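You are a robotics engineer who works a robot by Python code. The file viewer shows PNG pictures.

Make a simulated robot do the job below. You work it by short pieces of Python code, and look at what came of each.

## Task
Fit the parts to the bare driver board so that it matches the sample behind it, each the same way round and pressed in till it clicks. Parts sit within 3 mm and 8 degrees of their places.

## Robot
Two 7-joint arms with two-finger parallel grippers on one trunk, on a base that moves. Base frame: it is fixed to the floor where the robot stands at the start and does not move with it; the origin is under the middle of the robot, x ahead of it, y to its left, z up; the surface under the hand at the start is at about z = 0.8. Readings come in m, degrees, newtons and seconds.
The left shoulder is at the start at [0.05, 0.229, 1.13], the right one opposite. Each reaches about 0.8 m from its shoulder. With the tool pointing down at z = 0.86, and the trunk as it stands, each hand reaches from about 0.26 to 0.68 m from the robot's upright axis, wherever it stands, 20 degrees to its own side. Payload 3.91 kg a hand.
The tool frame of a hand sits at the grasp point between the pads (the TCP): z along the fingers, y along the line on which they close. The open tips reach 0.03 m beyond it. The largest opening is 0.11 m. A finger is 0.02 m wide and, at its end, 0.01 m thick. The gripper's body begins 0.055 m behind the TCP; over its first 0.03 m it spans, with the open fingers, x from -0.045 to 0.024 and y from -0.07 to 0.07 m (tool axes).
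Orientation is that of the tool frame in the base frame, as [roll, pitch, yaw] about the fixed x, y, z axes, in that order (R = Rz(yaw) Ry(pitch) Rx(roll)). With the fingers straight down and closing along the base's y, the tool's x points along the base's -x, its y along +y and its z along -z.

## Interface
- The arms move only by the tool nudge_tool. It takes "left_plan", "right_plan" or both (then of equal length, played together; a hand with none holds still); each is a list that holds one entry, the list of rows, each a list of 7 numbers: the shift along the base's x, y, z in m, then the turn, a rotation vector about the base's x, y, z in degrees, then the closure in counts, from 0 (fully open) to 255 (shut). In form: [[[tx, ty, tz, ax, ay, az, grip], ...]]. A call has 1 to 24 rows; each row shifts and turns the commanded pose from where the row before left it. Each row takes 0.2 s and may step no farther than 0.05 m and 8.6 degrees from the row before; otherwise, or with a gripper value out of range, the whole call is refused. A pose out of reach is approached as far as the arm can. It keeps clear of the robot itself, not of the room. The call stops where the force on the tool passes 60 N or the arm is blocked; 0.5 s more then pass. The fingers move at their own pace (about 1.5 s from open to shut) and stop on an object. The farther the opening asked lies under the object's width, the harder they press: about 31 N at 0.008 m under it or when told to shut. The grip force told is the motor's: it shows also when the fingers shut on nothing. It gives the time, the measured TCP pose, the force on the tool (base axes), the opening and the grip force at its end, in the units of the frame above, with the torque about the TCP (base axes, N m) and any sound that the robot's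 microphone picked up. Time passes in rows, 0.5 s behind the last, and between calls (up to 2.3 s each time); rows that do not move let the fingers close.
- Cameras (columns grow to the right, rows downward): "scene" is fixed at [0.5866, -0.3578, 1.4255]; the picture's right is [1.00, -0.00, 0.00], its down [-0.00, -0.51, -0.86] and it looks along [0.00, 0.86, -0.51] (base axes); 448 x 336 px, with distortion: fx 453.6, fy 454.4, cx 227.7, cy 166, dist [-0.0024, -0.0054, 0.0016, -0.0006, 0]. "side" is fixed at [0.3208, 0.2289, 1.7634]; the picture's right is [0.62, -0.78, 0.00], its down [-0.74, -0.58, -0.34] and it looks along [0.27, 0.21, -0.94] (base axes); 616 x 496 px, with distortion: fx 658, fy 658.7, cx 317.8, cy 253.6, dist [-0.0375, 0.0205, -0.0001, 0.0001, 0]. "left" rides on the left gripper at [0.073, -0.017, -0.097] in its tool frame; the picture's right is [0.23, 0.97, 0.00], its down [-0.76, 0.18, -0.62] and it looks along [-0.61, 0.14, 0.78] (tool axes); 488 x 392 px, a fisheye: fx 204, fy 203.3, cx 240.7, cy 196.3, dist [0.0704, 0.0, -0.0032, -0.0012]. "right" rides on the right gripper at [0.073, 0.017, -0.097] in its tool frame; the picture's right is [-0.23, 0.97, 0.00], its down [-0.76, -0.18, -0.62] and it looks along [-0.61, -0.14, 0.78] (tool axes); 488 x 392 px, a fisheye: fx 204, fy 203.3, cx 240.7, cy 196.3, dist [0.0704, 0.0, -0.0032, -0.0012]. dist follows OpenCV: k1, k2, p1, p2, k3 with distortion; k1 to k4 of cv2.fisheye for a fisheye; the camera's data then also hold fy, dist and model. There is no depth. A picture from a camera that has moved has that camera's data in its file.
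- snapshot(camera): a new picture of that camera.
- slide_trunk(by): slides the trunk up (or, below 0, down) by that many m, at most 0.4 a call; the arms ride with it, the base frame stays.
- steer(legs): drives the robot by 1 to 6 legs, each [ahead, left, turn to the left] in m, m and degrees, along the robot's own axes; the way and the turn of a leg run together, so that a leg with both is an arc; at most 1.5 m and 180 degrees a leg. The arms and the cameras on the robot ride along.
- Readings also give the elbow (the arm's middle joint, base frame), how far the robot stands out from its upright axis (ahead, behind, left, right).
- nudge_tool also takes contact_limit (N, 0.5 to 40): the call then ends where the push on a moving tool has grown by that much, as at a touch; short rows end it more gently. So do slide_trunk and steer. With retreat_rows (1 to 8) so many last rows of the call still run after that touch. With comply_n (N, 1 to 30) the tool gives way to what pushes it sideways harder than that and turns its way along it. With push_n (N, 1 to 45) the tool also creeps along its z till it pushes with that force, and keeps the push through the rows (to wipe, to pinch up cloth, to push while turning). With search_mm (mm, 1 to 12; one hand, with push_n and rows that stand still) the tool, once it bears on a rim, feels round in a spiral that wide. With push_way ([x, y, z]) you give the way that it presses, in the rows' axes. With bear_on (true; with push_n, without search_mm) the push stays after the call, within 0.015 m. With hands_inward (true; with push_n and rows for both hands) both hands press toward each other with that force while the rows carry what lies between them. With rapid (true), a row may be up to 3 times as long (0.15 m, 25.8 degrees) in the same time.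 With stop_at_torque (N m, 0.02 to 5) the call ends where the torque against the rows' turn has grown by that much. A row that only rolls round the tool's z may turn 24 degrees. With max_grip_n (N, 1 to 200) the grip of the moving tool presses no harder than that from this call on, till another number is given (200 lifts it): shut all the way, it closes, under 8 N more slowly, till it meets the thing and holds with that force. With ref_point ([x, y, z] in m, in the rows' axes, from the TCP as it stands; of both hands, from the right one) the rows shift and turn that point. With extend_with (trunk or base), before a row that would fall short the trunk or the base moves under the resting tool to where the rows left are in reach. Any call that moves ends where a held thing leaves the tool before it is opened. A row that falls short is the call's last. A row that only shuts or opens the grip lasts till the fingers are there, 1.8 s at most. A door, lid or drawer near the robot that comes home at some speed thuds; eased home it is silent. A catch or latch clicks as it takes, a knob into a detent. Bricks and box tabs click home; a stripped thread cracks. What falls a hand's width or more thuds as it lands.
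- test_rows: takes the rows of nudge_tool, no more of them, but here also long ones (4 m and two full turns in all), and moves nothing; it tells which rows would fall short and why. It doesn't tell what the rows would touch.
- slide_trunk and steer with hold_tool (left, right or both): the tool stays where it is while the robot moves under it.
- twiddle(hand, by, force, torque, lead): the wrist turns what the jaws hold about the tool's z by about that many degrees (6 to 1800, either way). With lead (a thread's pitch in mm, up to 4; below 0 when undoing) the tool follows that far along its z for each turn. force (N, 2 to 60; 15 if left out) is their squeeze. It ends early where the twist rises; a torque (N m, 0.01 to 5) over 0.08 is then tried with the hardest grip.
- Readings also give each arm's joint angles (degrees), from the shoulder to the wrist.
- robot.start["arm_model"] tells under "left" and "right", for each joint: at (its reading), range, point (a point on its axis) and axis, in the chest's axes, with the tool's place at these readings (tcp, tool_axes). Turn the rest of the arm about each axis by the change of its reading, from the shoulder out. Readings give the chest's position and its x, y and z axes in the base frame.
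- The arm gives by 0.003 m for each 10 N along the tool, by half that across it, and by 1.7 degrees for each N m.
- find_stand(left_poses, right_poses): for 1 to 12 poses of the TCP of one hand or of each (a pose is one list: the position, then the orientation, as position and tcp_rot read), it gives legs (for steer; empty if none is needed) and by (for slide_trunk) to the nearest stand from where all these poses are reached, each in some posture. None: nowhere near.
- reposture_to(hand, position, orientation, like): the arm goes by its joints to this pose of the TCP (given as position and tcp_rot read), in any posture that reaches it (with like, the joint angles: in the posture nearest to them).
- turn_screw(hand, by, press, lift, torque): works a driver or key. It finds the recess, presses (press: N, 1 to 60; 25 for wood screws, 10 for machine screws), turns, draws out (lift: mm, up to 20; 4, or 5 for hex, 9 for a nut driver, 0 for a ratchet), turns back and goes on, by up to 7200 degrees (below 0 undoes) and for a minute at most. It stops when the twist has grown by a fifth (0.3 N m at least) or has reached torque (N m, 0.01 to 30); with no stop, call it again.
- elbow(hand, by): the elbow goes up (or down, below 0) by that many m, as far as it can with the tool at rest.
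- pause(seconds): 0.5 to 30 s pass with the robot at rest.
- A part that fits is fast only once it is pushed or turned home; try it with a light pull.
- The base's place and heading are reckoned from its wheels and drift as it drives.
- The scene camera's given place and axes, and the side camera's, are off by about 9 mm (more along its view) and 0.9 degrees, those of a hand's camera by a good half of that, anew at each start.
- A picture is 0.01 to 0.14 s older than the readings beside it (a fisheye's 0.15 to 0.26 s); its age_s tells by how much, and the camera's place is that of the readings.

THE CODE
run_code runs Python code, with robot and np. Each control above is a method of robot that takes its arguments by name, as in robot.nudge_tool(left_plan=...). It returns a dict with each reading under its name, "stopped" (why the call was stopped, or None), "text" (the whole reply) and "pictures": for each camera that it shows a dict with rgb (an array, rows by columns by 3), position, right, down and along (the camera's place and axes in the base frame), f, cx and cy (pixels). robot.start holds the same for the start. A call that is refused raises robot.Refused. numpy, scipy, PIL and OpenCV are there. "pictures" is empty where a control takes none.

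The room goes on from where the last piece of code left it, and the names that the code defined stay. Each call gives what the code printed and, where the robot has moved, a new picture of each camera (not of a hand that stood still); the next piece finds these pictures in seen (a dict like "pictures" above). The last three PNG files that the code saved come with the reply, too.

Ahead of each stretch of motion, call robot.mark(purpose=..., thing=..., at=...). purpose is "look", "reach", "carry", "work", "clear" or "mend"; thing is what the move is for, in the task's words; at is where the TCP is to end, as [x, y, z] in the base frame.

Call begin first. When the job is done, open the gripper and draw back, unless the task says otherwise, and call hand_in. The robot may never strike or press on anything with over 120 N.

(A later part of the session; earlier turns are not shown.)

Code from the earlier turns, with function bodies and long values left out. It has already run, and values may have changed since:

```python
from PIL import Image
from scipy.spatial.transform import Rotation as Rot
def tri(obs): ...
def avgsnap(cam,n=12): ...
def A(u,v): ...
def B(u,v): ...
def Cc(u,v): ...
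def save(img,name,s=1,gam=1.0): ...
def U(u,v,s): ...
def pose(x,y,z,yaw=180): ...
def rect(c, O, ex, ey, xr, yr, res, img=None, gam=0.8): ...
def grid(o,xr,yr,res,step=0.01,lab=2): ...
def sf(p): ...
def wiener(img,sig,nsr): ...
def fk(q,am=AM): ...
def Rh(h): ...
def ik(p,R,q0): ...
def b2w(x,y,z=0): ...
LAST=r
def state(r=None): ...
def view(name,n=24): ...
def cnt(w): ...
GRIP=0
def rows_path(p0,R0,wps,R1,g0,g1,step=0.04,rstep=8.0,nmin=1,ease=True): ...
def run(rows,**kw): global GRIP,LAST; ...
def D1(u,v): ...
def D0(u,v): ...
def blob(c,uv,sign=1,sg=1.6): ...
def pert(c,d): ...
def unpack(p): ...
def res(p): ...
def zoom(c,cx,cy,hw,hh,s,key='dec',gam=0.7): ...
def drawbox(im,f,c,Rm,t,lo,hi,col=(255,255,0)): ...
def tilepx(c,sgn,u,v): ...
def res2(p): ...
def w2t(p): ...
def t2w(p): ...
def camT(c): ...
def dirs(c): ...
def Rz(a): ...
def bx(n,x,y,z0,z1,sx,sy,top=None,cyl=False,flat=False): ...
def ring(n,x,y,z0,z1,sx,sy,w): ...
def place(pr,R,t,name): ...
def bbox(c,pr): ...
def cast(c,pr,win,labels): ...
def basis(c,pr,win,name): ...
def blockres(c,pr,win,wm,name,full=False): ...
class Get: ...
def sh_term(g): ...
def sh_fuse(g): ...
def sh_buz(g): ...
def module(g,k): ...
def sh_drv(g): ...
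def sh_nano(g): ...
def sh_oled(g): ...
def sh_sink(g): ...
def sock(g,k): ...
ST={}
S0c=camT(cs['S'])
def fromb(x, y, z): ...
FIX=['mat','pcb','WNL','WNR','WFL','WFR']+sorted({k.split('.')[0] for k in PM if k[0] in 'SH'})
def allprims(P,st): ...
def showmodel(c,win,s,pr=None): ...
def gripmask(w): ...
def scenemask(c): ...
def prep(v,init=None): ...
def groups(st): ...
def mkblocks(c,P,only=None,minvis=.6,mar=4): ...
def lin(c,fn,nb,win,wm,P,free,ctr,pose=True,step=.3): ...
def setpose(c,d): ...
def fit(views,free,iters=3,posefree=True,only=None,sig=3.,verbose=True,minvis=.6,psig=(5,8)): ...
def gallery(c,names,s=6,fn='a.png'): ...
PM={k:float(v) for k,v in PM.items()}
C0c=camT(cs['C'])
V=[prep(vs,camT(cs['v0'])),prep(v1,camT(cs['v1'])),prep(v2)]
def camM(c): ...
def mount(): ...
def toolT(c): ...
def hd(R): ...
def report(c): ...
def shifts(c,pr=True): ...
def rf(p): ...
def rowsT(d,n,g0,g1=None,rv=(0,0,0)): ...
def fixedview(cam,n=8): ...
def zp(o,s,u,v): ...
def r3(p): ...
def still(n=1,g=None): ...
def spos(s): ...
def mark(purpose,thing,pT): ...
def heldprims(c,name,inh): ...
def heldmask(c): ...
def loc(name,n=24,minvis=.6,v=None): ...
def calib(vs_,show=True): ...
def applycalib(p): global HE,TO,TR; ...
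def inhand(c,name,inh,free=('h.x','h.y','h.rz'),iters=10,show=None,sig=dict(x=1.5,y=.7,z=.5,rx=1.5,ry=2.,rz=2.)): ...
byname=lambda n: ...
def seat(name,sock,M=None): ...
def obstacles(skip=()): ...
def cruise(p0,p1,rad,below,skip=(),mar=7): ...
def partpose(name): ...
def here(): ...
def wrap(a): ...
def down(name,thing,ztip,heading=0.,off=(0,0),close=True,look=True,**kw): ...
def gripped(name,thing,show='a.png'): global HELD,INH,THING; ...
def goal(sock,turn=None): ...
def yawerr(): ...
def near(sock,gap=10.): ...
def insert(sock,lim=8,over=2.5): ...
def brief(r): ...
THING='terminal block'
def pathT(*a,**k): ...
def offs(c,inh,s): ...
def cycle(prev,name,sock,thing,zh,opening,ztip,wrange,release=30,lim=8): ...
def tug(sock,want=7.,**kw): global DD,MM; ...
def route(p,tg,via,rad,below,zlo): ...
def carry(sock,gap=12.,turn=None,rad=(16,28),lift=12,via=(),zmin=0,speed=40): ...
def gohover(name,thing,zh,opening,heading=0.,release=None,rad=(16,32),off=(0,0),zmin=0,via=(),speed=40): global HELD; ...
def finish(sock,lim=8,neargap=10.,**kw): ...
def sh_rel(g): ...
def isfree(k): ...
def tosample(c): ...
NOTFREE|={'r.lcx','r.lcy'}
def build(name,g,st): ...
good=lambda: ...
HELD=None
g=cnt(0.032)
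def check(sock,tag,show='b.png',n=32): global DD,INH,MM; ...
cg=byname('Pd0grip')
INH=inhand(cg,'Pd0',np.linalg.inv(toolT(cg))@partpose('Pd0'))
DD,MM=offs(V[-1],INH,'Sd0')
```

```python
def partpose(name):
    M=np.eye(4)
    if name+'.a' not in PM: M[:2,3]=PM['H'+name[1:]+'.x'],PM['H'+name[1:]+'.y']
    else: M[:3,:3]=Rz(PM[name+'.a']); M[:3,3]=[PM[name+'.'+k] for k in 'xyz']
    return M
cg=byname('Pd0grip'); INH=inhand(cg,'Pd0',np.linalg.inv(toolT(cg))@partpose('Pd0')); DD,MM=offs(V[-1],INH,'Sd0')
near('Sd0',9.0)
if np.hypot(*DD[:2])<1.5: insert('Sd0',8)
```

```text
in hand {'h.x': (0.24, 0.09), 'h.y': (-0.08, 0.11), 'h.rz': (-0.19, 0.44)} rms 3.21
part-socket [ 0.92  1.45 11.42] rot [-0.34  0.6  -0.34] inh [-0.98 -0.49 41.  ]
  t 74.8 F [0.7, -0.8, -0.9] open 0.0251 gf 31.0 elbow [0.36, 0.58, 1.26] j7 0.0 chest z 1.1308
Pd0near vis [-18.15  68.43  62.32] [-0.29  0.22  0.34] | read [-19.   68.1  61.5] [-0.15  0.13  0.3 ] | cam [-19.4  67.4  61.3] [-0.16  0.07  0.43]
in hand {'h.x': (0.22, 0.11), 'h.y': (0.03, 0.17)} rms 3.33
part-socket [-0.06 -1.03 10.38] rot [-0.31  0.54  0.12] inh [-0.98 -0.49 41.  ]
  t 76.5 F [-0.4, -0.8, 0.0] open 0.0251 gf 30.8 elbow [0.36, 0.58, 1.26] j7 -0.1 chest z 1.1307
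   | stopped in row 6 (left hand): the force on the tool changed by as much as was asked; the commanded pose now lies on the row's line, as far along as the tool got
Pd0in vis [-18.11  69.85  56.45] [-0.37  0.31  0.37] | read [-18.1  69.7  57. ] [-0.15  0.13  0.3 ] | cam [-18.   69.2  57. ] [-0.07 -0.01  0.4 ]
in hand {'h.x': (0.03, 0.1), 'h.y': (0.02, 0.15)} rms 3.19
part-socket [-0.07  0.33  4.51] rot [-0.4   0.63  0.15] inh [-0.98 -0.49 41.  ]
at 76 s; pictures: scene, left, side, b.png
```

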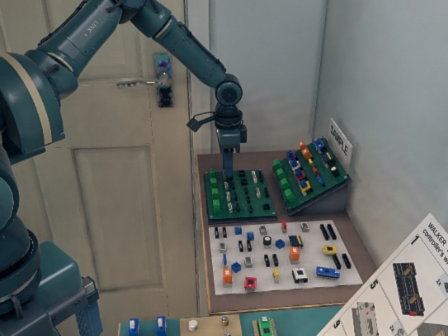

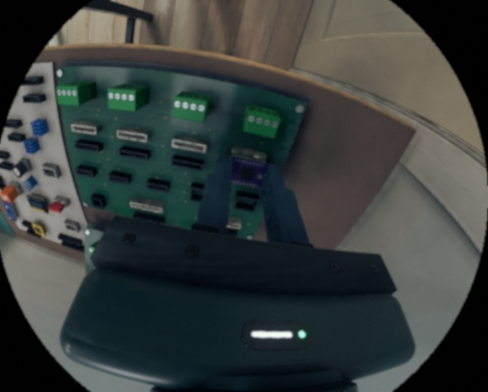

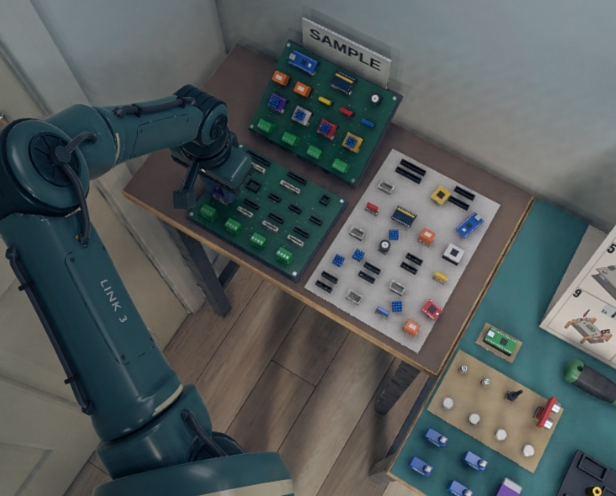

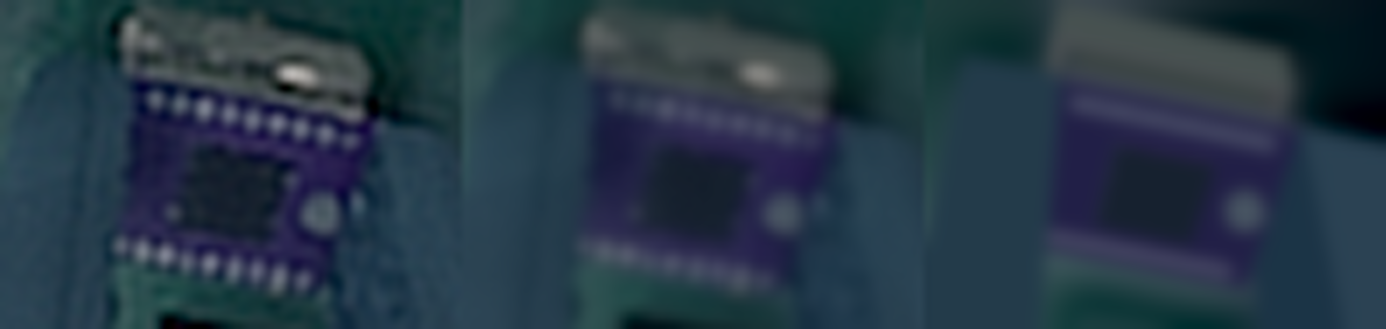

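```python
mark('work','purple driver',here()[0]-[0,0,4.5])
r=run(rowsT([0,-.2,-2],1,255)+rowsT([0,0,-8],4,255)+still(1),contact_limit=18)
c=check('Sd0','in')
```

```text
t 77.8 F [0.5, -1.9, 13.7] open 0.0251 gf 30.4 elbow [0.36, 0.58, 1.25] j7 -0.1 chest z 1.1309
   | heard: snap
Pd0in vis [-18.2   69.48  52.49] [-0.28  0.1   0.37] | read [-17.8  68.2  53.1] [-0.15 -0.27  0.3 ] | cam [-17.7  69.5  54.6] [-0.12 -0.38  0.39]
in hand {'h.x': (0.03, 0.11), 'h.y': (0.06, 0.17)} rms 3.47
part-socket [-0.03  0.02  0.56] rot [-0.3   0.42  0.15] inh [-0.98 -0.49 41.  ]
at 78 s; pictures: scene, left, side, b.png
```

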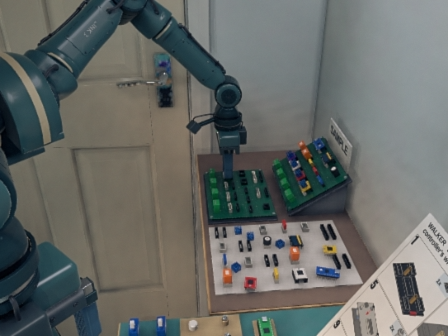

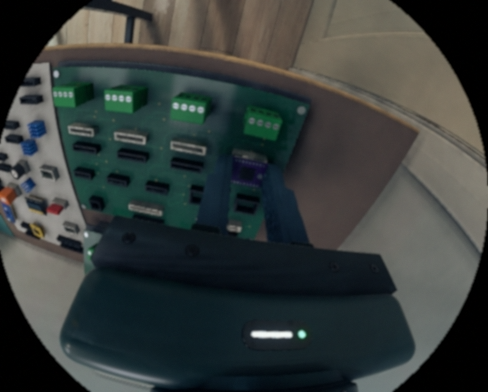

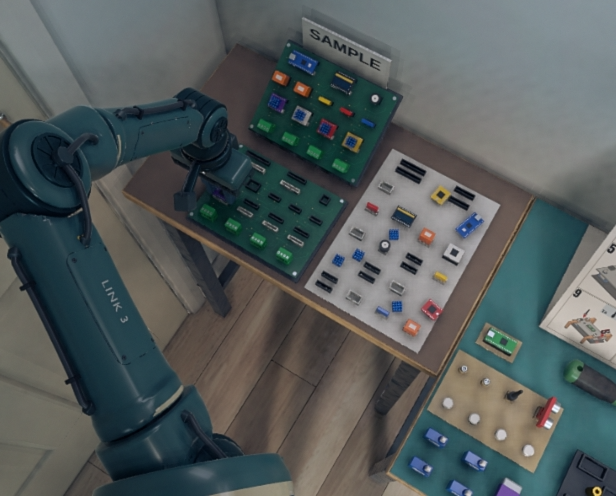

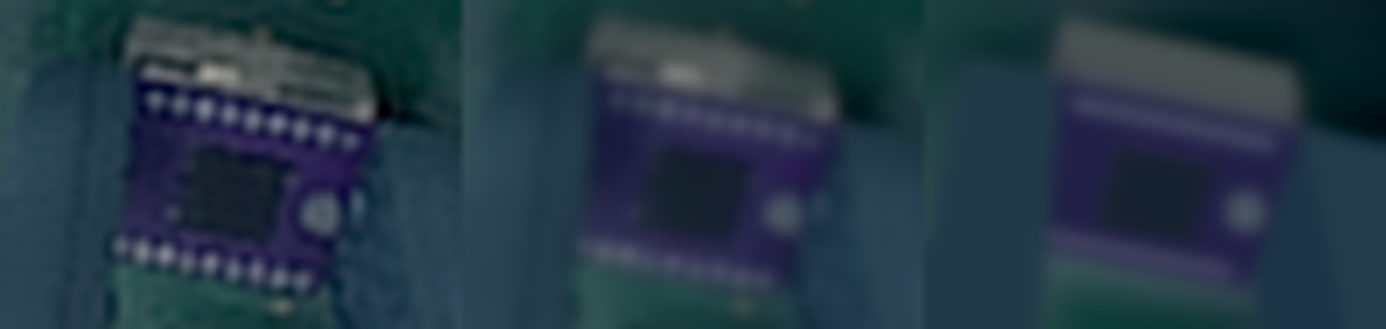

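```python
def settle_z(lo,hi,thing):
    for i in range(2):
        z=here()[0][2]-30
        if lo<=z<=hi: return True
        mark('reach',thing,here()[0]); run(rowsT([0,0,(lo+hi)/2-z],1,GRIP)+still(1)); loc('adj')
    return lo<=here()[0][2]-30<=hi
fz=tug('Sd0')
if fz<-1 and DD[2]<1.2:
    seat('Pd0','Sd0'); PM['Pd0.dz']=.5
    c=gohover('Pd1','white driver',50,35,release=33)
    c=down('Pd1','white driver',11.0,close=False,contact_limit=5)
    if settle_z(10.6,11.6,'white driver'):
        run(still(2,255)); c=gripped('Pd1','white driver')
```

```text
t 78.9 F [2.3, 0.1, -2.6] open 0.0251 gf 31.4 elbow [0.36, 0.58, 1.25] j7 0.1 chest z 1.1307
Pd0pull vis [-18.22  69.48  52.23] [-0.28  0.06  0.33] | read [-17.7  68.3  53.1] [-0.15 -0.17  0.3 ] | cam [-18.1  68.9  52.1] [-0.12 -0.07  0.44]
part-socket [-0.02  0.02  0.3 ] rot [-0.3   0.38  0.11] inh [-0.98 -0.49 41.  ]
  t 79.5 F [0.2, 0.2, -0.2] open 0.0335 gf 0.1 elbow [0.37, 0.58, 1.26] j7 0.1 chest z 1.1307
cruise 66.5 17
  t 83.0 F [0.2, -0.2, -0.8] open 0.035 gf 0.1 elbow [0.49, 0.48, 1.02] j7 52.5 chest z 1.1317
Pd1hover vis [  81.27 -287.09   51.64] [ 0.04 -0.29  0.02] | read [  82.2 -286.6   52. ] [ 0.05 -0.07  0.1 ] | cam [  81.9 -287.6   52.1] [ 0.11 -0.15  0.15]
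  t 84.0 F [0.5, 1.3, -0.1] open 0.035 gf 0.2 elbow [0.5, 0.47, 1.02] j7 51.2 chest z 1.1317
Pd1down vis [  84.01 -285.45   41.94] [-0.47  0.24 -0.06] | read [  84.9 -286.2   42.1] [-0.45  0.53  0.11] | cam [  84.7 -286.3   42.1] [-0.4   0.49  0.13]
  t 84.5 F [0.2, -0.1, -1.3] open 0.035 gf 0.0 elbow [0.49, 0.47, 1.02] j7 51.0 chest z 1.1317
adj vis [  84.65 -285.36   40.83] [-0.47  0.24 -0.04] | read [  84.8 -284.6   41.2] [-0.45  0.53  0.11] | cam [  85.9 -286.4   40. ] [-0.41  0.44  0.12]
  t 85.5 F [-0.3, 0.0, -0.1] open 0.0247 gf 31.1 elbow [0.49, 0.47, 1.02] j7 51.0 chest z 1.1317
Pd1grip vis [  85.08 -285.53   40.53] [-0.48  0.27 -0.01] | read [  84.8 -284.7   41.4] [-0.45  0.53  0.11] | cam [  85.8 -286.5   40.3] [-0.44  0.42  0.11]
in hand {'h.x': (0.34, 0.11), 'h.y': (-0.13, 0.08), 'h.rz': (-0.3, 0.62)} rms 4.0
inh [ 0.65 -0.54 40.53] part rot [-0.   0.  -0.3]
at 86 s; pictures: scene, left, side, a.png
```

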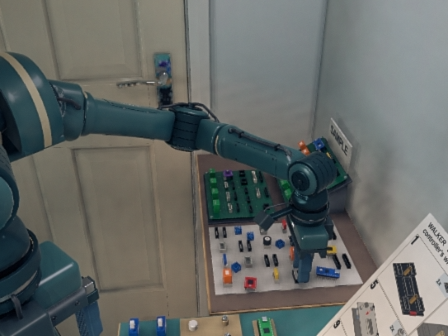

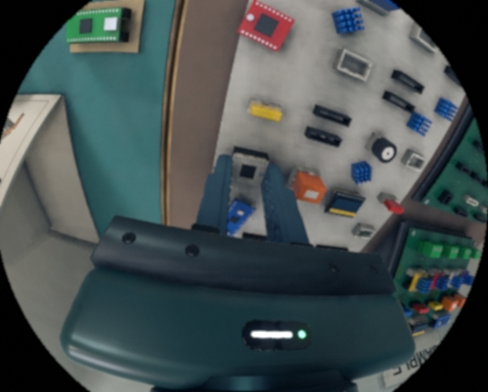

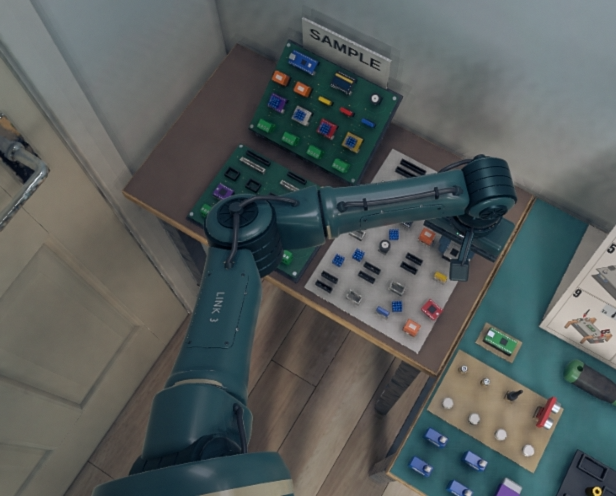

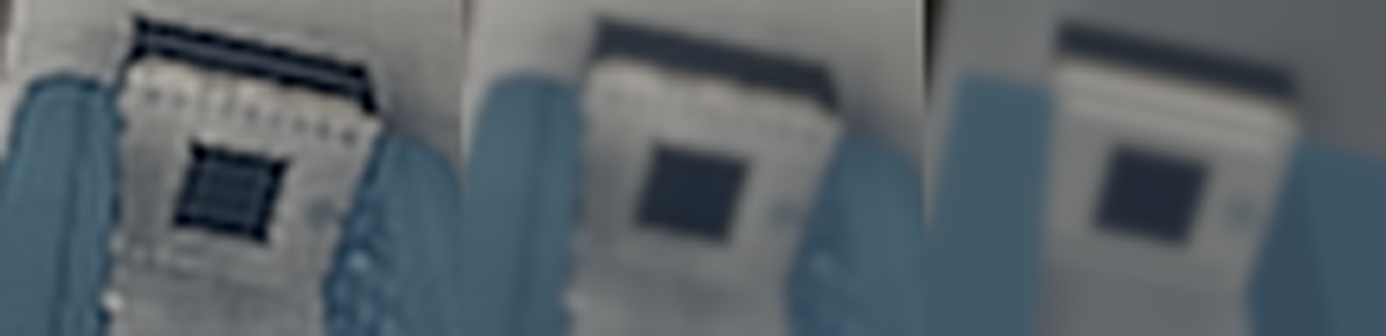

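```python
def insert(sock,lim=8,over=2.5,seatz=0):
    e=yawerr(); mark('work',THING,here()[0]-DD); dz=DD[2]-seatz+over-.5
    run(rowsT([-DD[0],-DD[1],-.5],1,255,rv=(0,0,-e[2] if abs(e[2])>.8 else 0))+rowsT([0,0,-dz],max(2,int(np.ceil(dz/2.5))),255)+still(1),contact_limit=lim); snap='snap' in LAST['text'] or 'click' in LAST['text']
    check(sock,'in',n=16); return snap
def finish(sock,lim=8,neargap=10.,over=2.5,seatz=0,latmax=1.5):
    if DD[2]>neargap+3.5 or np.hypot(*DD[:2])>latmax: near(sock,neargap)
    if np.hypot(*DD[:2])>1.8: print('still off'); return False
    if insert(sock,lim,over,seatz):
        fz=tug(sock); return bool(fz<-1 and DD[2]<seatz+.9)
    return False
c=carry('Sd1',gap=11)
if c is not None: print(finish('Sd1',lim=16,neargap=9,over=5,seatz=.4))
```

```text
t 86.4 F [0.4, 0.1, 0.2] open 0.0255 gf 12.8 elbow [0.5, 0.48, 1.02] j7 51.4 chest z 1.1317
cruise 74.3 16 turn 0.3
  t 89.6 F [-0.5, -0.2, 0.1] open 0.0247 gf 30.7 elbow [0.38, 0.56, 1.26] j7 9.8 chest z 1.1298
Pd1over vis [-15.26  22.51  61.81] [-0.09  0.72  0.54] | read [-17.   22.9  62.1] [0.05 0.63 0.61] | cam [-15.5  21.5  61.7] [0.07 0.63 0.68]
in hand {'h.x': (0.01, 0.1), 'h.y': (-0.01, 0.1)} rms 3.79
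part-socket [ 0.84 -0.9  10.36] rot [0.39 0.45 0.25] inh [ 0.65 -0.54 40.53]
  t 91.4 F [0.3, -0.9, 10.0] open 0.0247 gf 31.6 elbow [0.38, 0.57, 1.26] j7 9.9 chest z 1.1305
   | heard: snap
Pd1in vis [-15.76  23.17  52.51] [-0.11  0.45  0.51] | read [-16.3  22.3  52.2] [0.05 0.13 0.5 ] | cam [-14.9  23.   52.8] [ 0.08 -0.01  0.57]
in hand {'h.x': (0.08, 0.11), 'h.y': (-0.04, 0.1)} rms 3.54
part-socket [ 0.52 -0.26  1.05] rot [0.36 0.19 0.23] inh [ 0.65 -0.54 40.53]
  t 92.5 F [2.2, -1.6, 0.1] open 0.0247 gf 30.7 elbow [0.38, 0.57, 1.26] j7 9.7 chest z 1.1312
Pd1pull vis [-15.96  23.27  52.12] [-0.25  0.18  0.46] | read [-16.3  22.4  52.2] [-0.05  0.13  0.4 ] | cam [-16.4  23.   53.2] [-0.04  0.11  0.53]
part-socket [ 0.51 -0.24  0.66] rot [ 0.23 -0.09  0.17] inh [ 0.65 -0.54 40.53]
False
at 93 s; pictures: scene, left, side, b.png
```

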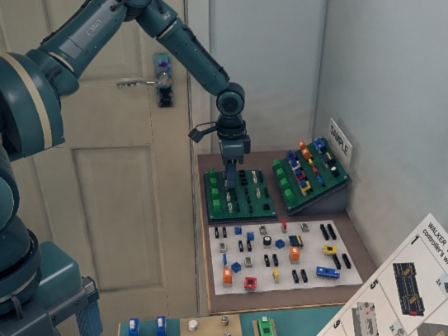

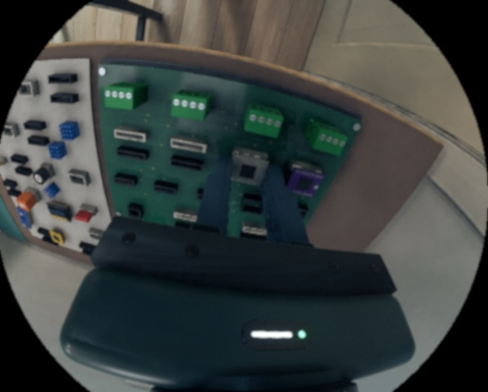

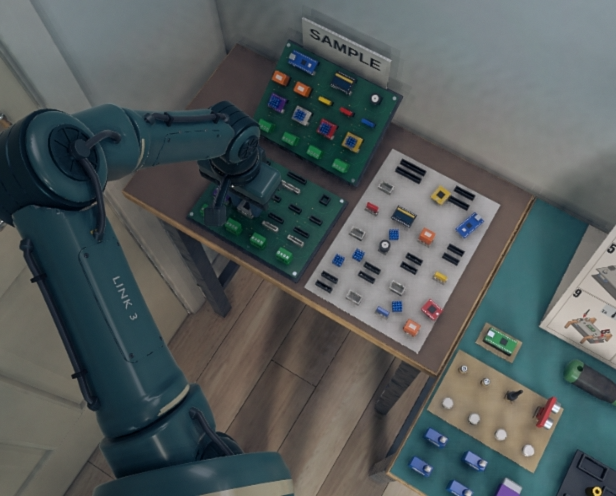

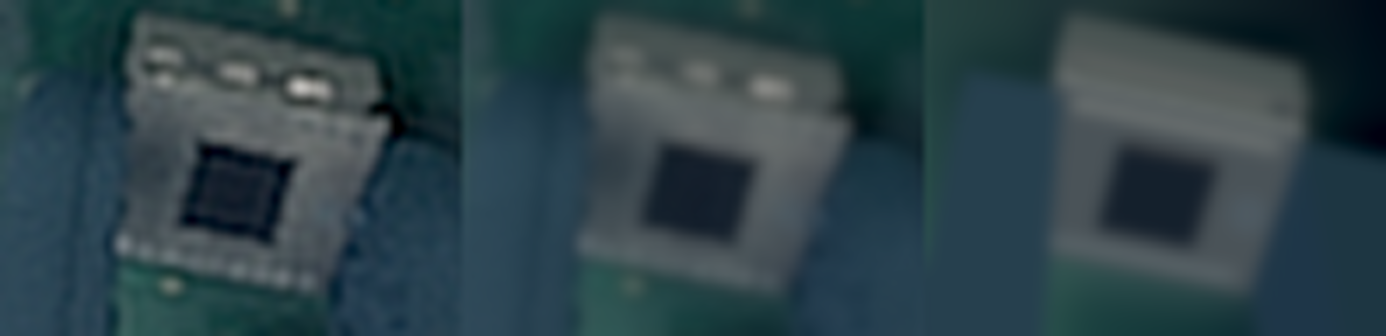

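```python
def tug(sock,want=7.,**kw):
    global DD,MM
    mark('work',THING,here()[0]); fz=LAST['left_contact_force'][2]
    if want and fz<want-3: run(rowsT([0,0,-(want-fz)/2.3],1,255)+still(2)); fz=LAST['left_contact_force'][2]
    run(rowsT([0,0,(fz+3.5)/2.0],2,255)+still(3)); fz=LAST['left_contact_force'][2]
    c=loc(HELD+'pull',10); DD,MM=offs(c,INH,sock); V.pop()
    return fz
fz=tug('Sd1',want=0)
```

```text
t 93.6 F [3.3, 0.8, -4.0] open 0.0247 gf 31.3 elbow [0.38, 0.57, 1.27] j7 10.0 chest z 1.1312
Pd1pull vis [-15.91  23.2   52.11] [-0.15  0.25  0.46] | read [-16.3  22.4  52.2] [-0.05  0.13  0.5 ] | cam [-16.4  22.9  53.2] [0.07 0.16 0.52]
part-socket [ 0.5  -0.25  0.65] rot [ 0.33 -0.02  0.17] inh [ 0.65 -0.54 40.53]
at 94 s; pictures: scene, side
```

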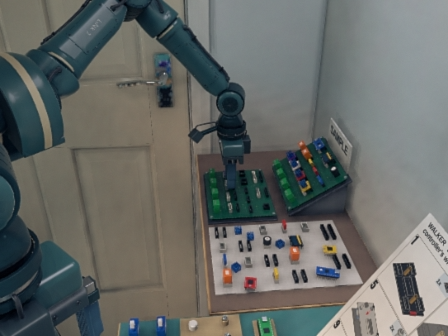

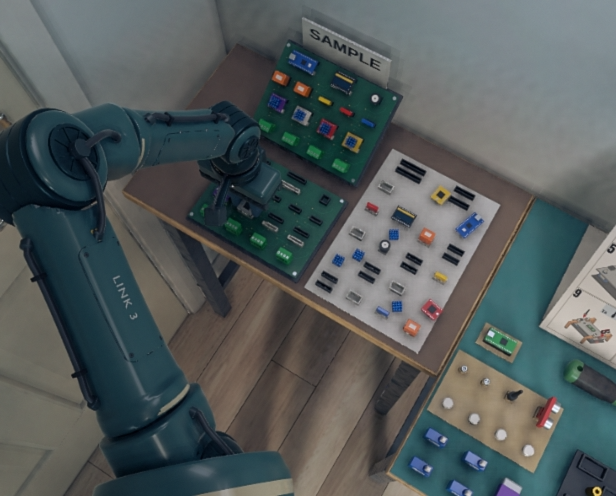

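```python
seat('Pd1','Sd1'); PM['Pd1.dz']=.5
c=gohover('Po0','display module',50,40,release=33,via=[(60,-140)])
ks=['o.z1','o.sx','o.sy','o.gh','o.gx','o.gy','o.yx','o.yw','o.hl','Ho0.x','Ho0.y']
print(fit([S0c,C0c]+[x for x in V if x['st'].get('Po0')=='hold'],ks,4,posefree=False,only=['Ho0'],sig=1.5,verbose=False))
c=down('Po0','display module',10.9,close=False,contact_limit=5)
a,f=zoom(c,248,175,45,32,10); Image.fromarray(a).save('b.png')
if settle_z(10.4,11.5,'display module'):
    run(still(2,255)); c=gripped('Po0','display module')
```

```text
t 94.6 F [-0.1, -0.1, -0.6] open 0.0337 gf 0.2 elbow [0.38, 0.57, 1.26] j7 9.9 chest z 1.1312
cruise 66.5 13
  t 97.3 F [0.3, 0.1, -0.7] open 0.0396 gf 0.0 elbow [0.47, 0.53, 1.1] j7 42.6 chest z 1.1312
Po0hover vis [  96.58 -189.65   51.91] [-0.26  0.51  0.01] | read [  96.3 -189.3   52. ] [-0.25  0.53  0.01] | cam [  96.7 -189.6   52.9] [-0.2   0.57 -0.01]
{'o.z1': (10.15, 0.07), 'o.sx': (21.96, 0.17), 'o.sy': (32.89, 0.09), 'o.gh': (2.38, 0.1), 'o.gx': (14.2, 0.21), 'o.gy': (28.47, 0.11), 'o.yx': (6.04, 0.05), 'o.yw': (3.41, 0.08), 'o.hl': (31.35, 0.24), 'Ho0.x': (98.07, 0.05), 'Ho0.y': (-191.6, 0.03)}
  t 98.3 F [0.2, -0.1, -0.4] open 0.0396 gf 0.1 elbow [0.47, 0.53, 1.09] j7 43.1 chest z 1.1312
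Po0down vis [  97.38 -192.57   41.73] [ 0.19 -0.04 -0.02] | read [  96.3 -192.1   40.4] [ 0.05 -0.07  0.  ] | cam [  97.1 -192.9   40.3] [0.22 0.05 0.04]
  t 98.9 F [0.1, -0.7, -0.5] open 0.0396 gf 0.0 elbow [0.47, 0.53, 1.09] j7 43.3 chest z 1.1312
adj vis [  97.16 -192.87   40.75] [ 0.21 -0.12 -0.03] | read [  96.5 -193.    41.3] [ 0.05 -0.07  0.  ] | cam [  98.1 -194.2   41.6] [ 0.18 -0.11  0.09]
  t 99.7 F [0.0, -0.1, -0.5] open 0.0324 gf 31.4 elbow [0.47, 0.53, 1.09] j7 43.3 chest z 1.1312
Po0grip vis [  97.07 -193.9    40.74] [ 0.19 -0.11 -0.02] | read [  96.5 -193.    41.4] [ 0.05 -0.07  0.  ] | cam [  98.2 -194.2   41.7] [ 0.19 -0.13  0.09]
in hand {'h.x': (0.4, 0.09), 'h.y': (-2.11, 0.13), 'h.rz': (1.35, 0.38)} rms 3.85
inh [-1.33  0.05 40.74] part rot [0.  0.  1.4]
at 100 s; pictures: scene, left, side, b.png, a.png
```

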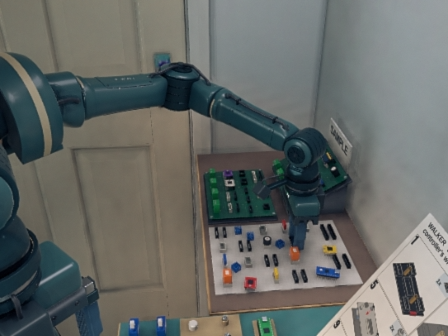

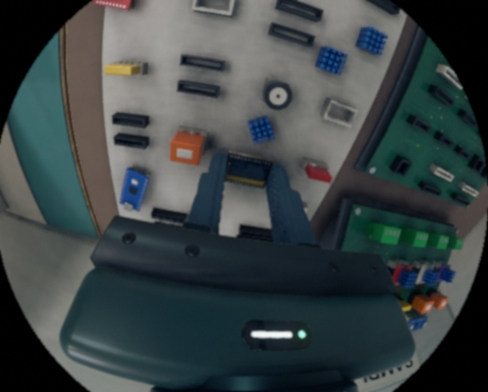

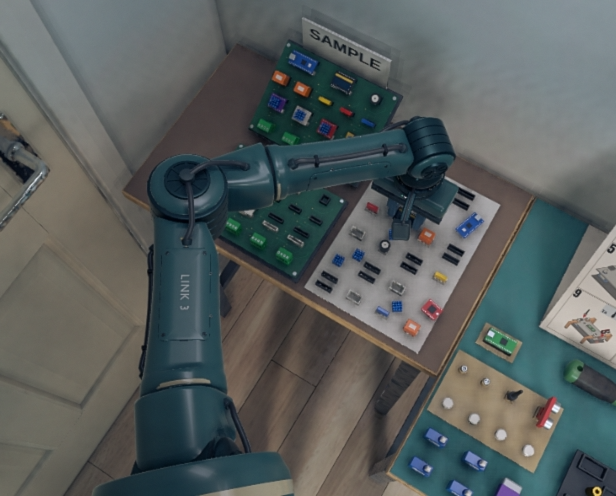

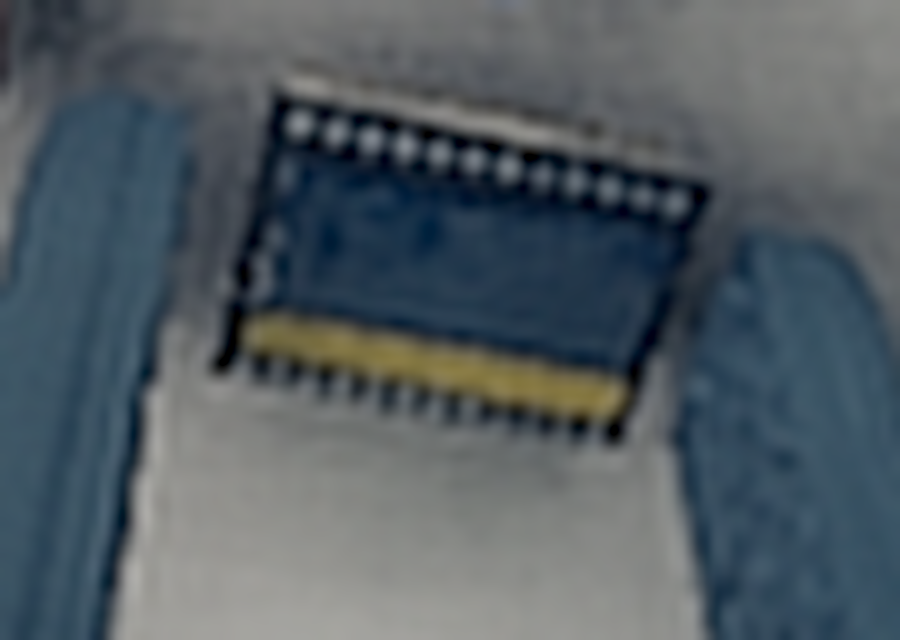

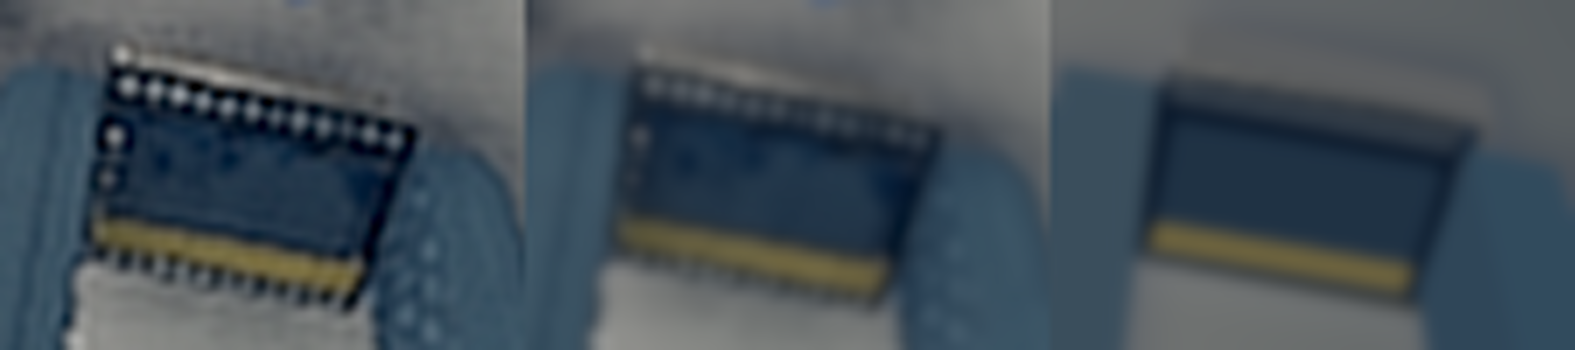

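```python
Mp=toolT(V[-1])@INH
PM['m.pz']=1.85; dz=12.05-PM['o.z1']; PM['o.z1']=12.05
old=(PM['Ho0.x'],PM['Ho0.y'])
FIX.remove('Ho0')
PM['Po0.x'],PM['Po0.y'],PM['Po0.z'],PM['Po0.a']=old[0],old[1],-dz,0.
for x in V+[S0c,C0c]:
    if x['st'].get('Po0')=='hold': x['st']['Po0']='loose'
ST['Po0']='loose'
vv=[S0c,C0c]+[x for x in V if x['st'].get('Po0')=='loose' and x['name']!='Po0grip']
ks=['o.sx','o.sy','o.gh','o.gx','o.gy','o.yx','o.yw','o.hl','Po0.x','Po0.y','Po0.z','Po0.a']
print(fit(vv,ks,5,posefree=False,only=['Po0'],sig=1.5,verbose=False))
PM['Po0.x'],PM['Po0.y']=PM['Po0.x']+.3,PM['Po0.y']-2.1
HELD=None; mark('mend','display module',here()[0]-[0,0,2.3])
g=cnt(0.038); run(still(1,g)+rowsT([.8,0,-2.3],1,g)+still(1,g)+still(2,255)); c=gripped('Po0','display module')
```

```text
{'o.sx': (21.61, 0.14), 'o.sy': (32.48, 0.08), 'o.gh': (2.2, 0.09), 'o.gx': (14.15, 0.19), 'o.gy': (28.55, 0.1), 'o.yx': (6.08, 0.06), 'o.yw': (3.38, 0.07), 'o.hl': (31.2, 0.17), 'Po0.x': (98.05, 0.05), 'Po0.y': (-191.69, 0.03), 'Po0.z': (-1.68, 0.07), 'Po0.a': (0.18, 0.09)}
  t 101.4 F [-0.8, 0.3, 0.4] open 0.0324 gf 31.0 elbow [0.47, 0.53, 1.09] j7 42.9 chest z 1.1312
Po0grip vis [  98.16 -193.11   38.69] [ 0.23 -0.14 -0.05] | read [  98.1 -193.5   37.7] [ 0.05 -0.07  0.  ] | cam [  98.5 -193.4   38.7] [ 0.16 -0.08  0.05]
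in hand {'h.x': (-0.0, 0.08), 'h.y': (0.65, 0.12), 'h.rz': (1.2, 0.35)} rms 3.91
inh [-0.09 -0.19 40.38] part rot [0.  0.  1.4]
at 101 s; pictures: scene, side, a.png
```

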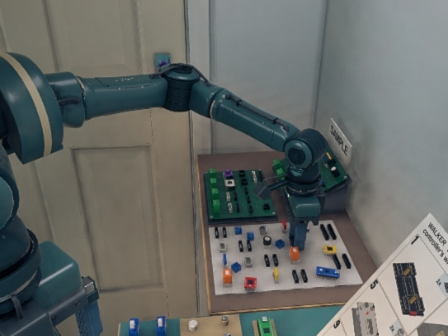

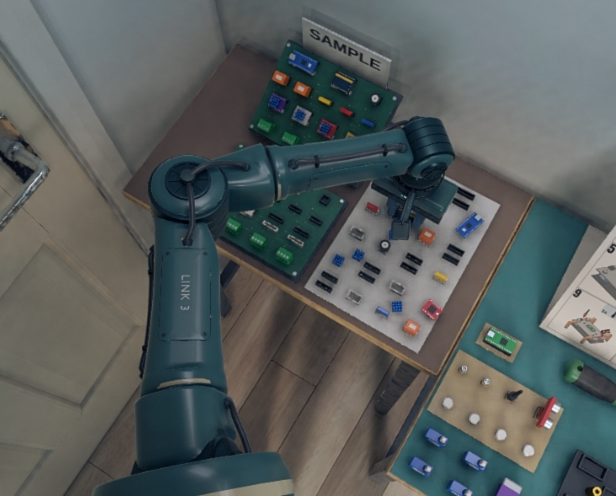

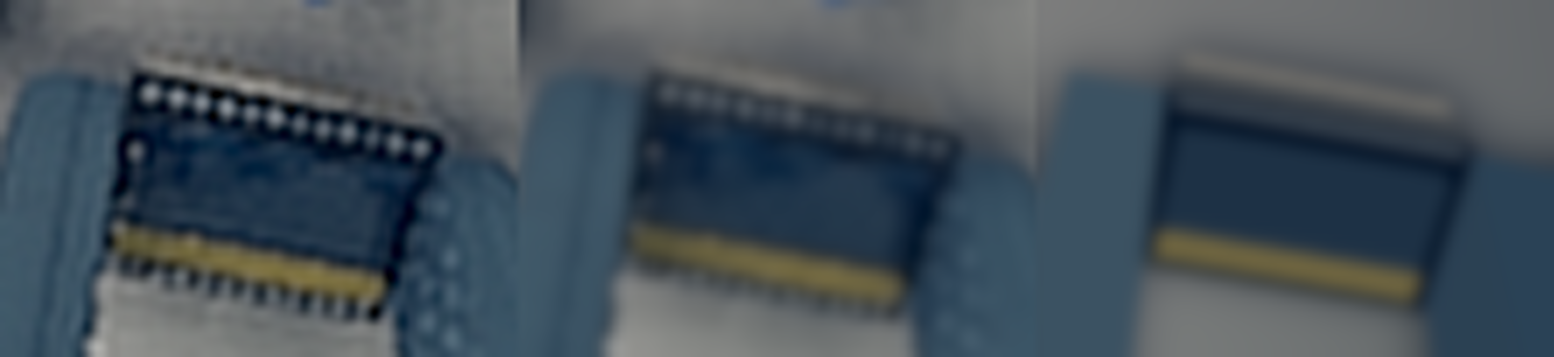

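```python
def setyaw(delta):
    global INH
    M=toolT(V[-1])@INH; M[:3,:3]=Rz(delta)@M[:3,:3]; INH=np.linalg.inv(toolT(V[-1]))@M
setyaw(-.6)
c=carry('So0',gap=11,via=[(60,-140)])
I=inhand(c,'Po0',INH,free=('h.x','h.y','h.rz','h.rx'))
```

```text
cruise 68.8 12 turn -0.8
  t 103.9 F [0.1, 0.2, -0.1] open 0.0324 gf 30.9 elbow [0.42, 0.56, 1.23] j7 13.4 chest z 1.1312
Po0over vis [ 56.69 -14.81  61.19] [ 0.08  0.05 -0.58] | read [ 56.2 -15.4  62.5] [ 0.25  0.04 -0.6 ] | cam [ 57.1 -14.8  62.3] [ 0.14 -0.17 -0.52]
in hand {'h.x': (-0.11, 0.1), 'h.y': (0.13, 0.12)} rms 3.31
part-socket [ 0.09 -0.54  9.88] rot [-0.15  0.19  0.25] inh [-0.09 -0.19 40.38]
in hand {'h.x': (-0.19, 0.1), 'h.y': (0.09, 0.12), 'h.rz': (0.63, 0.61), 'h.rx': (1.1, 1.09)} rms 3.3
at 104 s; pictures: scene, left, side, b.png
```

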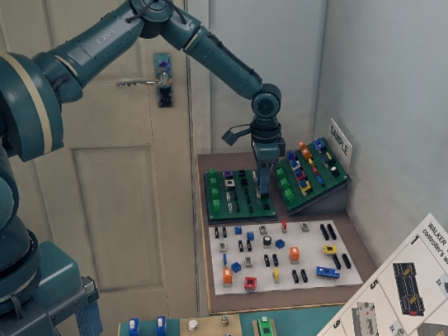

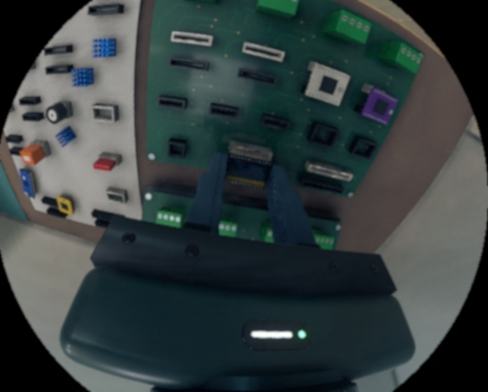

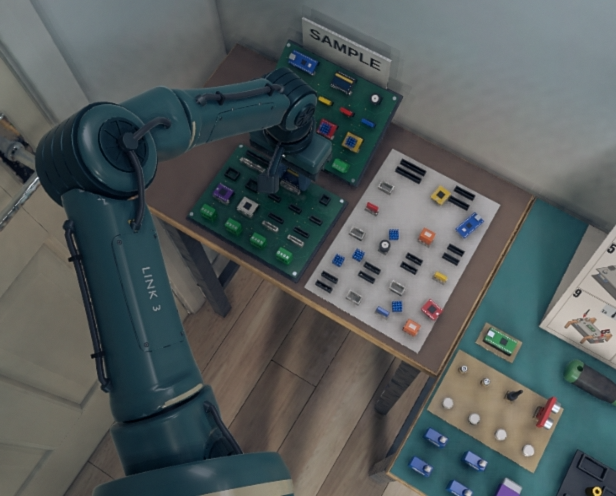

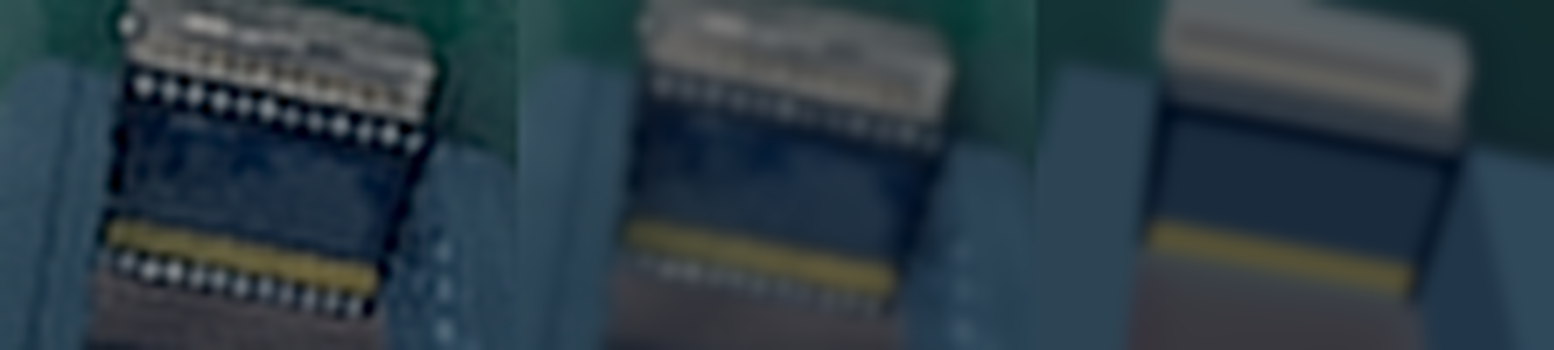

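```python
print(finish('So0',lim=18,neargap=9,over=6,seatz=.4))
```

```text
t 105.8 F [-0.3, -0.1, 11.5] open 0.0324 gf 31.4 elbow [0.42, 0.56, 1.23] j7 12.8 chest z 1.1302
   | heard: snap
Po0in vis [ 56.72 -14.11  51.98] [ 0.06 -0.33 -1.01] | read [ 57.  -12.4  52.2] [ 0.15 -0.26 -1.  ] | cam [ 56.6 -14.6  51.9] [ 0.19 -0.42 -0.87]
in hand {'h.x': (-0.02, 0.1), 'h.y': (0.18, 0.12)} rms 3.56
part-socket [0.37 0.14 0.67] rot [-0.18 -0.19 -0.18] inh [-0.09 -0.19 40.38]
  t 106.9 F [0.1, -0.3, -4.2] open 0.0324 gf 30.9 elbow [0.42, 0.56, 1.23] j7 12.9 chest z 1.1302
Po0pull vis [ 56.92 -14.1   51.98] [ 0.05 -0.01 -1.05] | read [ 57.2 -12.4  52.2] [ 0.05  0.04 -1.  ] | cam [ 56.6 -14.8  52.9] [ 0.18 -0.08 -0.99]
part-socket [0.35 0.15 0.67] rot [-0.18  0.13 -0.22] inh [-0.09 -0.19 40.38]
True
at 107 s; pictures: scene, left, side, b.png
```

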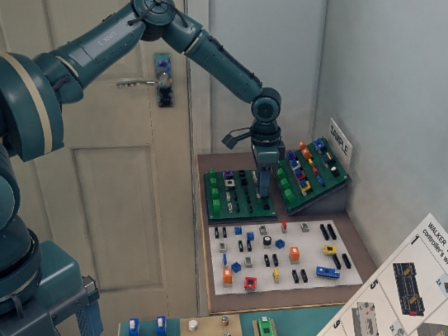

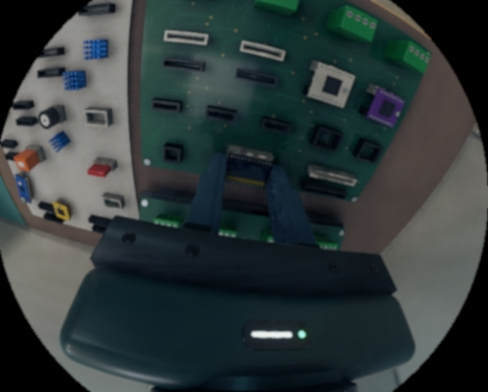

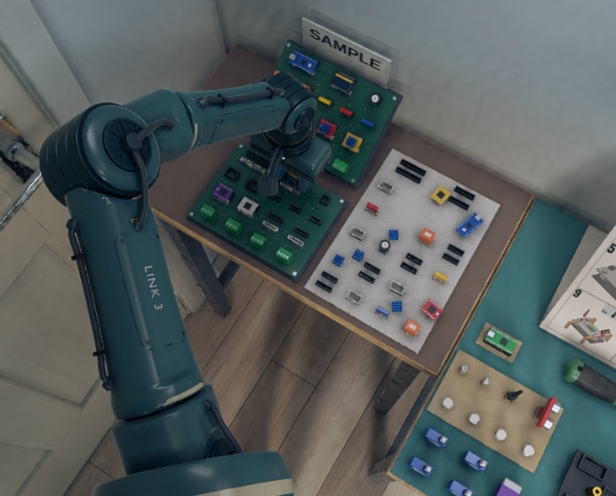

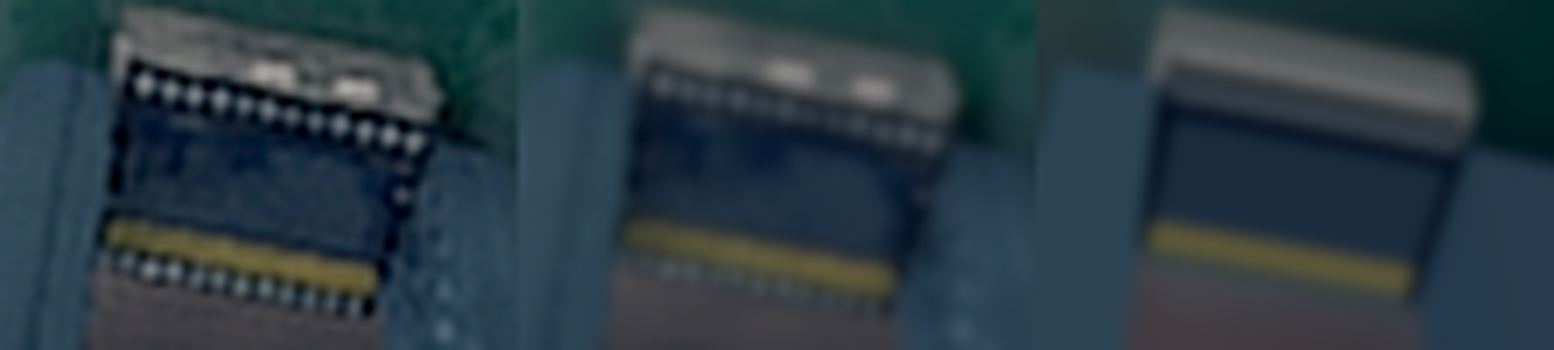

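```python
seat('Po0','So0'); PM['Po0.dz']=.5
PM['Pn0.z']+=PM['n.z1']-12.05; PM['n.z1']=12.05; NOTFREE.discard('Pn0.z')
def refit(name,extra=(),nlast=None,fixz=False):
    vv=[S0c,C0c]+[x for x in V if x['st'].get(name)=='loose' and not x['name'].endswith(('in','pull'))]
    if nlast: vv=vv[-nlast:]
    print(fit(vv,[name+'.'+k for k in ('xya' if fixz else 'xyza')]+list(extra),5,posefree=False,only=[name],sig=1.5,verbose=False,tol=.04))
refit('Pn0',['n.sx','n.sy','n.cy','n.by','n.uy','n.uh','n.hl'])
c=gohover('Pn0','controller board',50,29,heading=PM['Pn0.a']+90,release=40,via=[(55,-150)])
refit('Pn0',['n.sx','n.sy','n.cy','n.by','n.uy','n.uh','n.hl']); gallery(c,['Pn0'],6,'b.png')
```

```text
{'Pn0.x': (137.62, 0.06), 'Pn0.y': (-286.05, 0.04), 'Pn0.z': (-1.19, 0.05), 'Pn0.a': (-107.74, 0.09), 'n.sx': (18.7, 0.08), 'n.sy': (42.18, 0.14), 'n.cy': (-2.09, 0.09), 'n.by': (-12.42, 0.08), 'n.uy': (17.19, 0.15), 'n.uh': (3.27, 0.15), 'n.hl': (39.84, 0.25)}
  t 107.9 F [0.3, -0.3, -0.1] open 0.0403 gf 0.0 elbow [0.43, 0.55, 1.23] j7 12.8 chest z 1.1303
cruise 66.0 15
  t 111.0 F [0.4, 0.2, 0.4] open 0.0294 gf 0.2 elbow [0.51, 0.44, 1.02] j7 23.1 chest z 1.1303
Pn0hover vis [ 136.76 -285.89   52.42] [ -0.31  -0.39 -17.77] | read [ 136.8 -284.9   52.3] [ -0.07  -0.19 -17.7 ] | cam [ 137.4 -285.    53.6] [ -0.04  -0.22 -17.61]
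{'Pn0.x': (137.57, 0.06), 'Pn0.y': (-286.05, 0.03), 'Pn0.z': (-1.18, 0.05), 'Pn0.a': (-107.72, 0.09), 'n.sx': (18.7, 0.08), 'n.sy': (42.14, 0.14), 'n.cy': (-2.01, 0.09), 'n.by': (-12.37, 0.07), 'n.uy': (17.29, 0.13), 'n.uh': (3.26, 0.15), 'n.hl': (39.94, 0.25)}
at 111 s; pictures: scene, left, side, b.png
```

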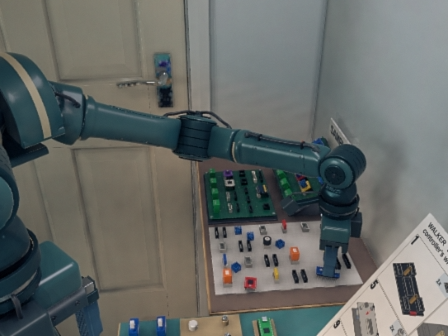

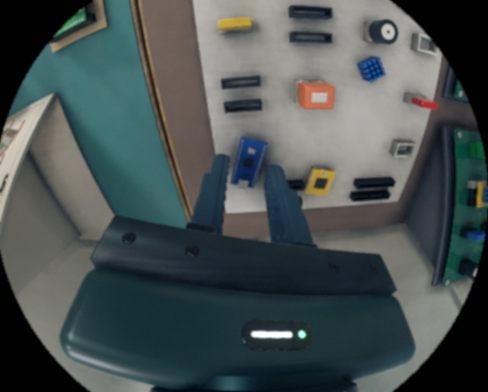

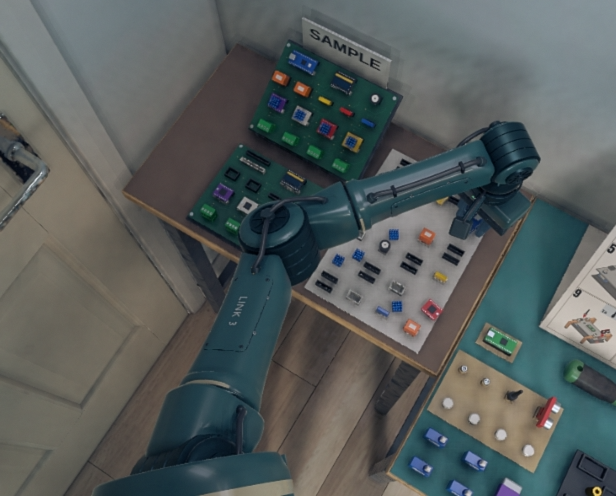

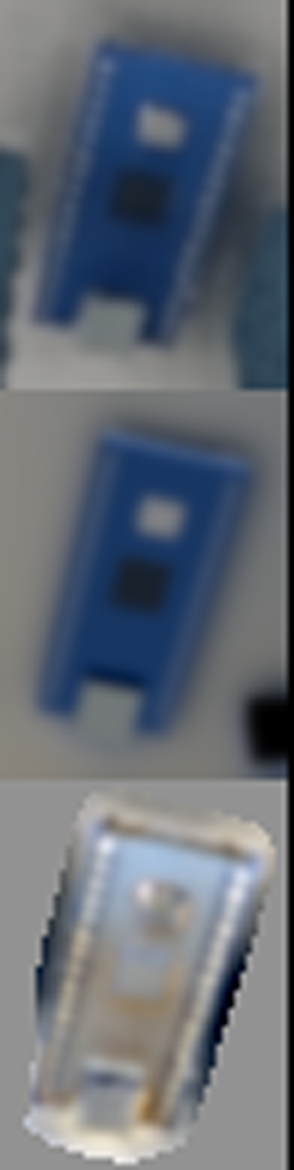

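```python
def down(name,thing,ztip,heading=0.,off=(0,0),close=True,**kw):
    p,e=here(); tg=np.r_[partpose(name)[:2,3]+off,ztip+30]; d=tg-p
    rv=Rot.from_matrix(Rh(heading)@toolT(V[-1])[:3,:3].T).as_rotvec(degrees=True)*[.7,.7,1]
    mark('reach',thing,tg)
    rows=rowsT([d[0],d[1],d[2]*.3],1,GRIP,rv=rv)+rowsT([0,0,d[2]*.5],1,GRIP)+rowsT([0,0,d[2]*.2],1,GRIP)+still(1)
    if close: rows+=still(2,255)
    run(rows,**kw)
    if close: return gripped(name,thing)
    return loc(name+'down')
c=down('Pn0','controller board',8.9,heading=PM['Pn0.a']+90,close=False,contact_limit=5)
if settle_z(8.6,9.9,'controller board'):
    run(still(2,255)); c=gripped('Pn0','controller board')
print({k:round(PM[k],2) for k in PM if k.startswith(('Pd2','Pd3','d.z1'))})
```

```text
t 112.0 F [0.0, -0.1, 0.0] open 0.0294 gf 0.1 elbow [0.51, 0.43, 1.01] j7 22.6 chest z 1.1303
Pn0down vis [ 137.41 -285.27   40.5 ] [ -0.05   0.24 -17.67] | read [ 137.3 -284.7   38.2] [  0.23   0.31 -17.59] | cam [ 138.1 -287.2   39.3] [  0.13   0.3  -17.56]
  t 112.5 F [-0.2, -0.2, -0.5] open 0.0294 gf 0.0 elbow [0.51, 0.43, 1.01] j7 22.5 chest z 1.1303
adj vis [ 137.3  -285.31   38.69] [ -0.11   0.15 -17.65] | read [ 137.7 -284.8   37.3] [  0.23   0.21 -17.6 ] | cam [ 138.7 -286.    37.7] [  0.21   0.09 -17.55]
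  t 113.3 F [-0.8, 0.7, -1.1] open 0.02 gf 30.9 elbow [0.51, 0.43, 1.01] j7 22.5 chest z 1.1303
Pn0grip vis [ 137.23 -285.3    37.9 ] [ -0.05   0.18 -17.66] | read [ 137.7 -284.9   37.2] [  0.23   0.21 -17.6 ] | cam [ 138.6 -286.1   37.6] [  0.21   0.1  -17.55]
in hand {'h.x': (0.4, 0.11), 'h.y': (0.04, 0.09), 'h.rz': (0.68, 0.38)} rms 5.07
inh [-1.05 -0.41 39.08] part rot [   0.    0. -107.]
{'d.z1': np.float64(12.04), 'Pd2.x': np.float64(-12.01), 'Pd2.y': np.float64(-299.12), 'Pd2.a': 168.19, 'Pd2.z': np.float64(-1.79), 'Pd3.x': np.float64(159.93), 'Pd3.y': np.float64(-223.63), 'Pd3.a': 80.38, 'Pd3.z': np.float64(-1.61)}
at 113 s; pictures: scene, left, side, a.png
```

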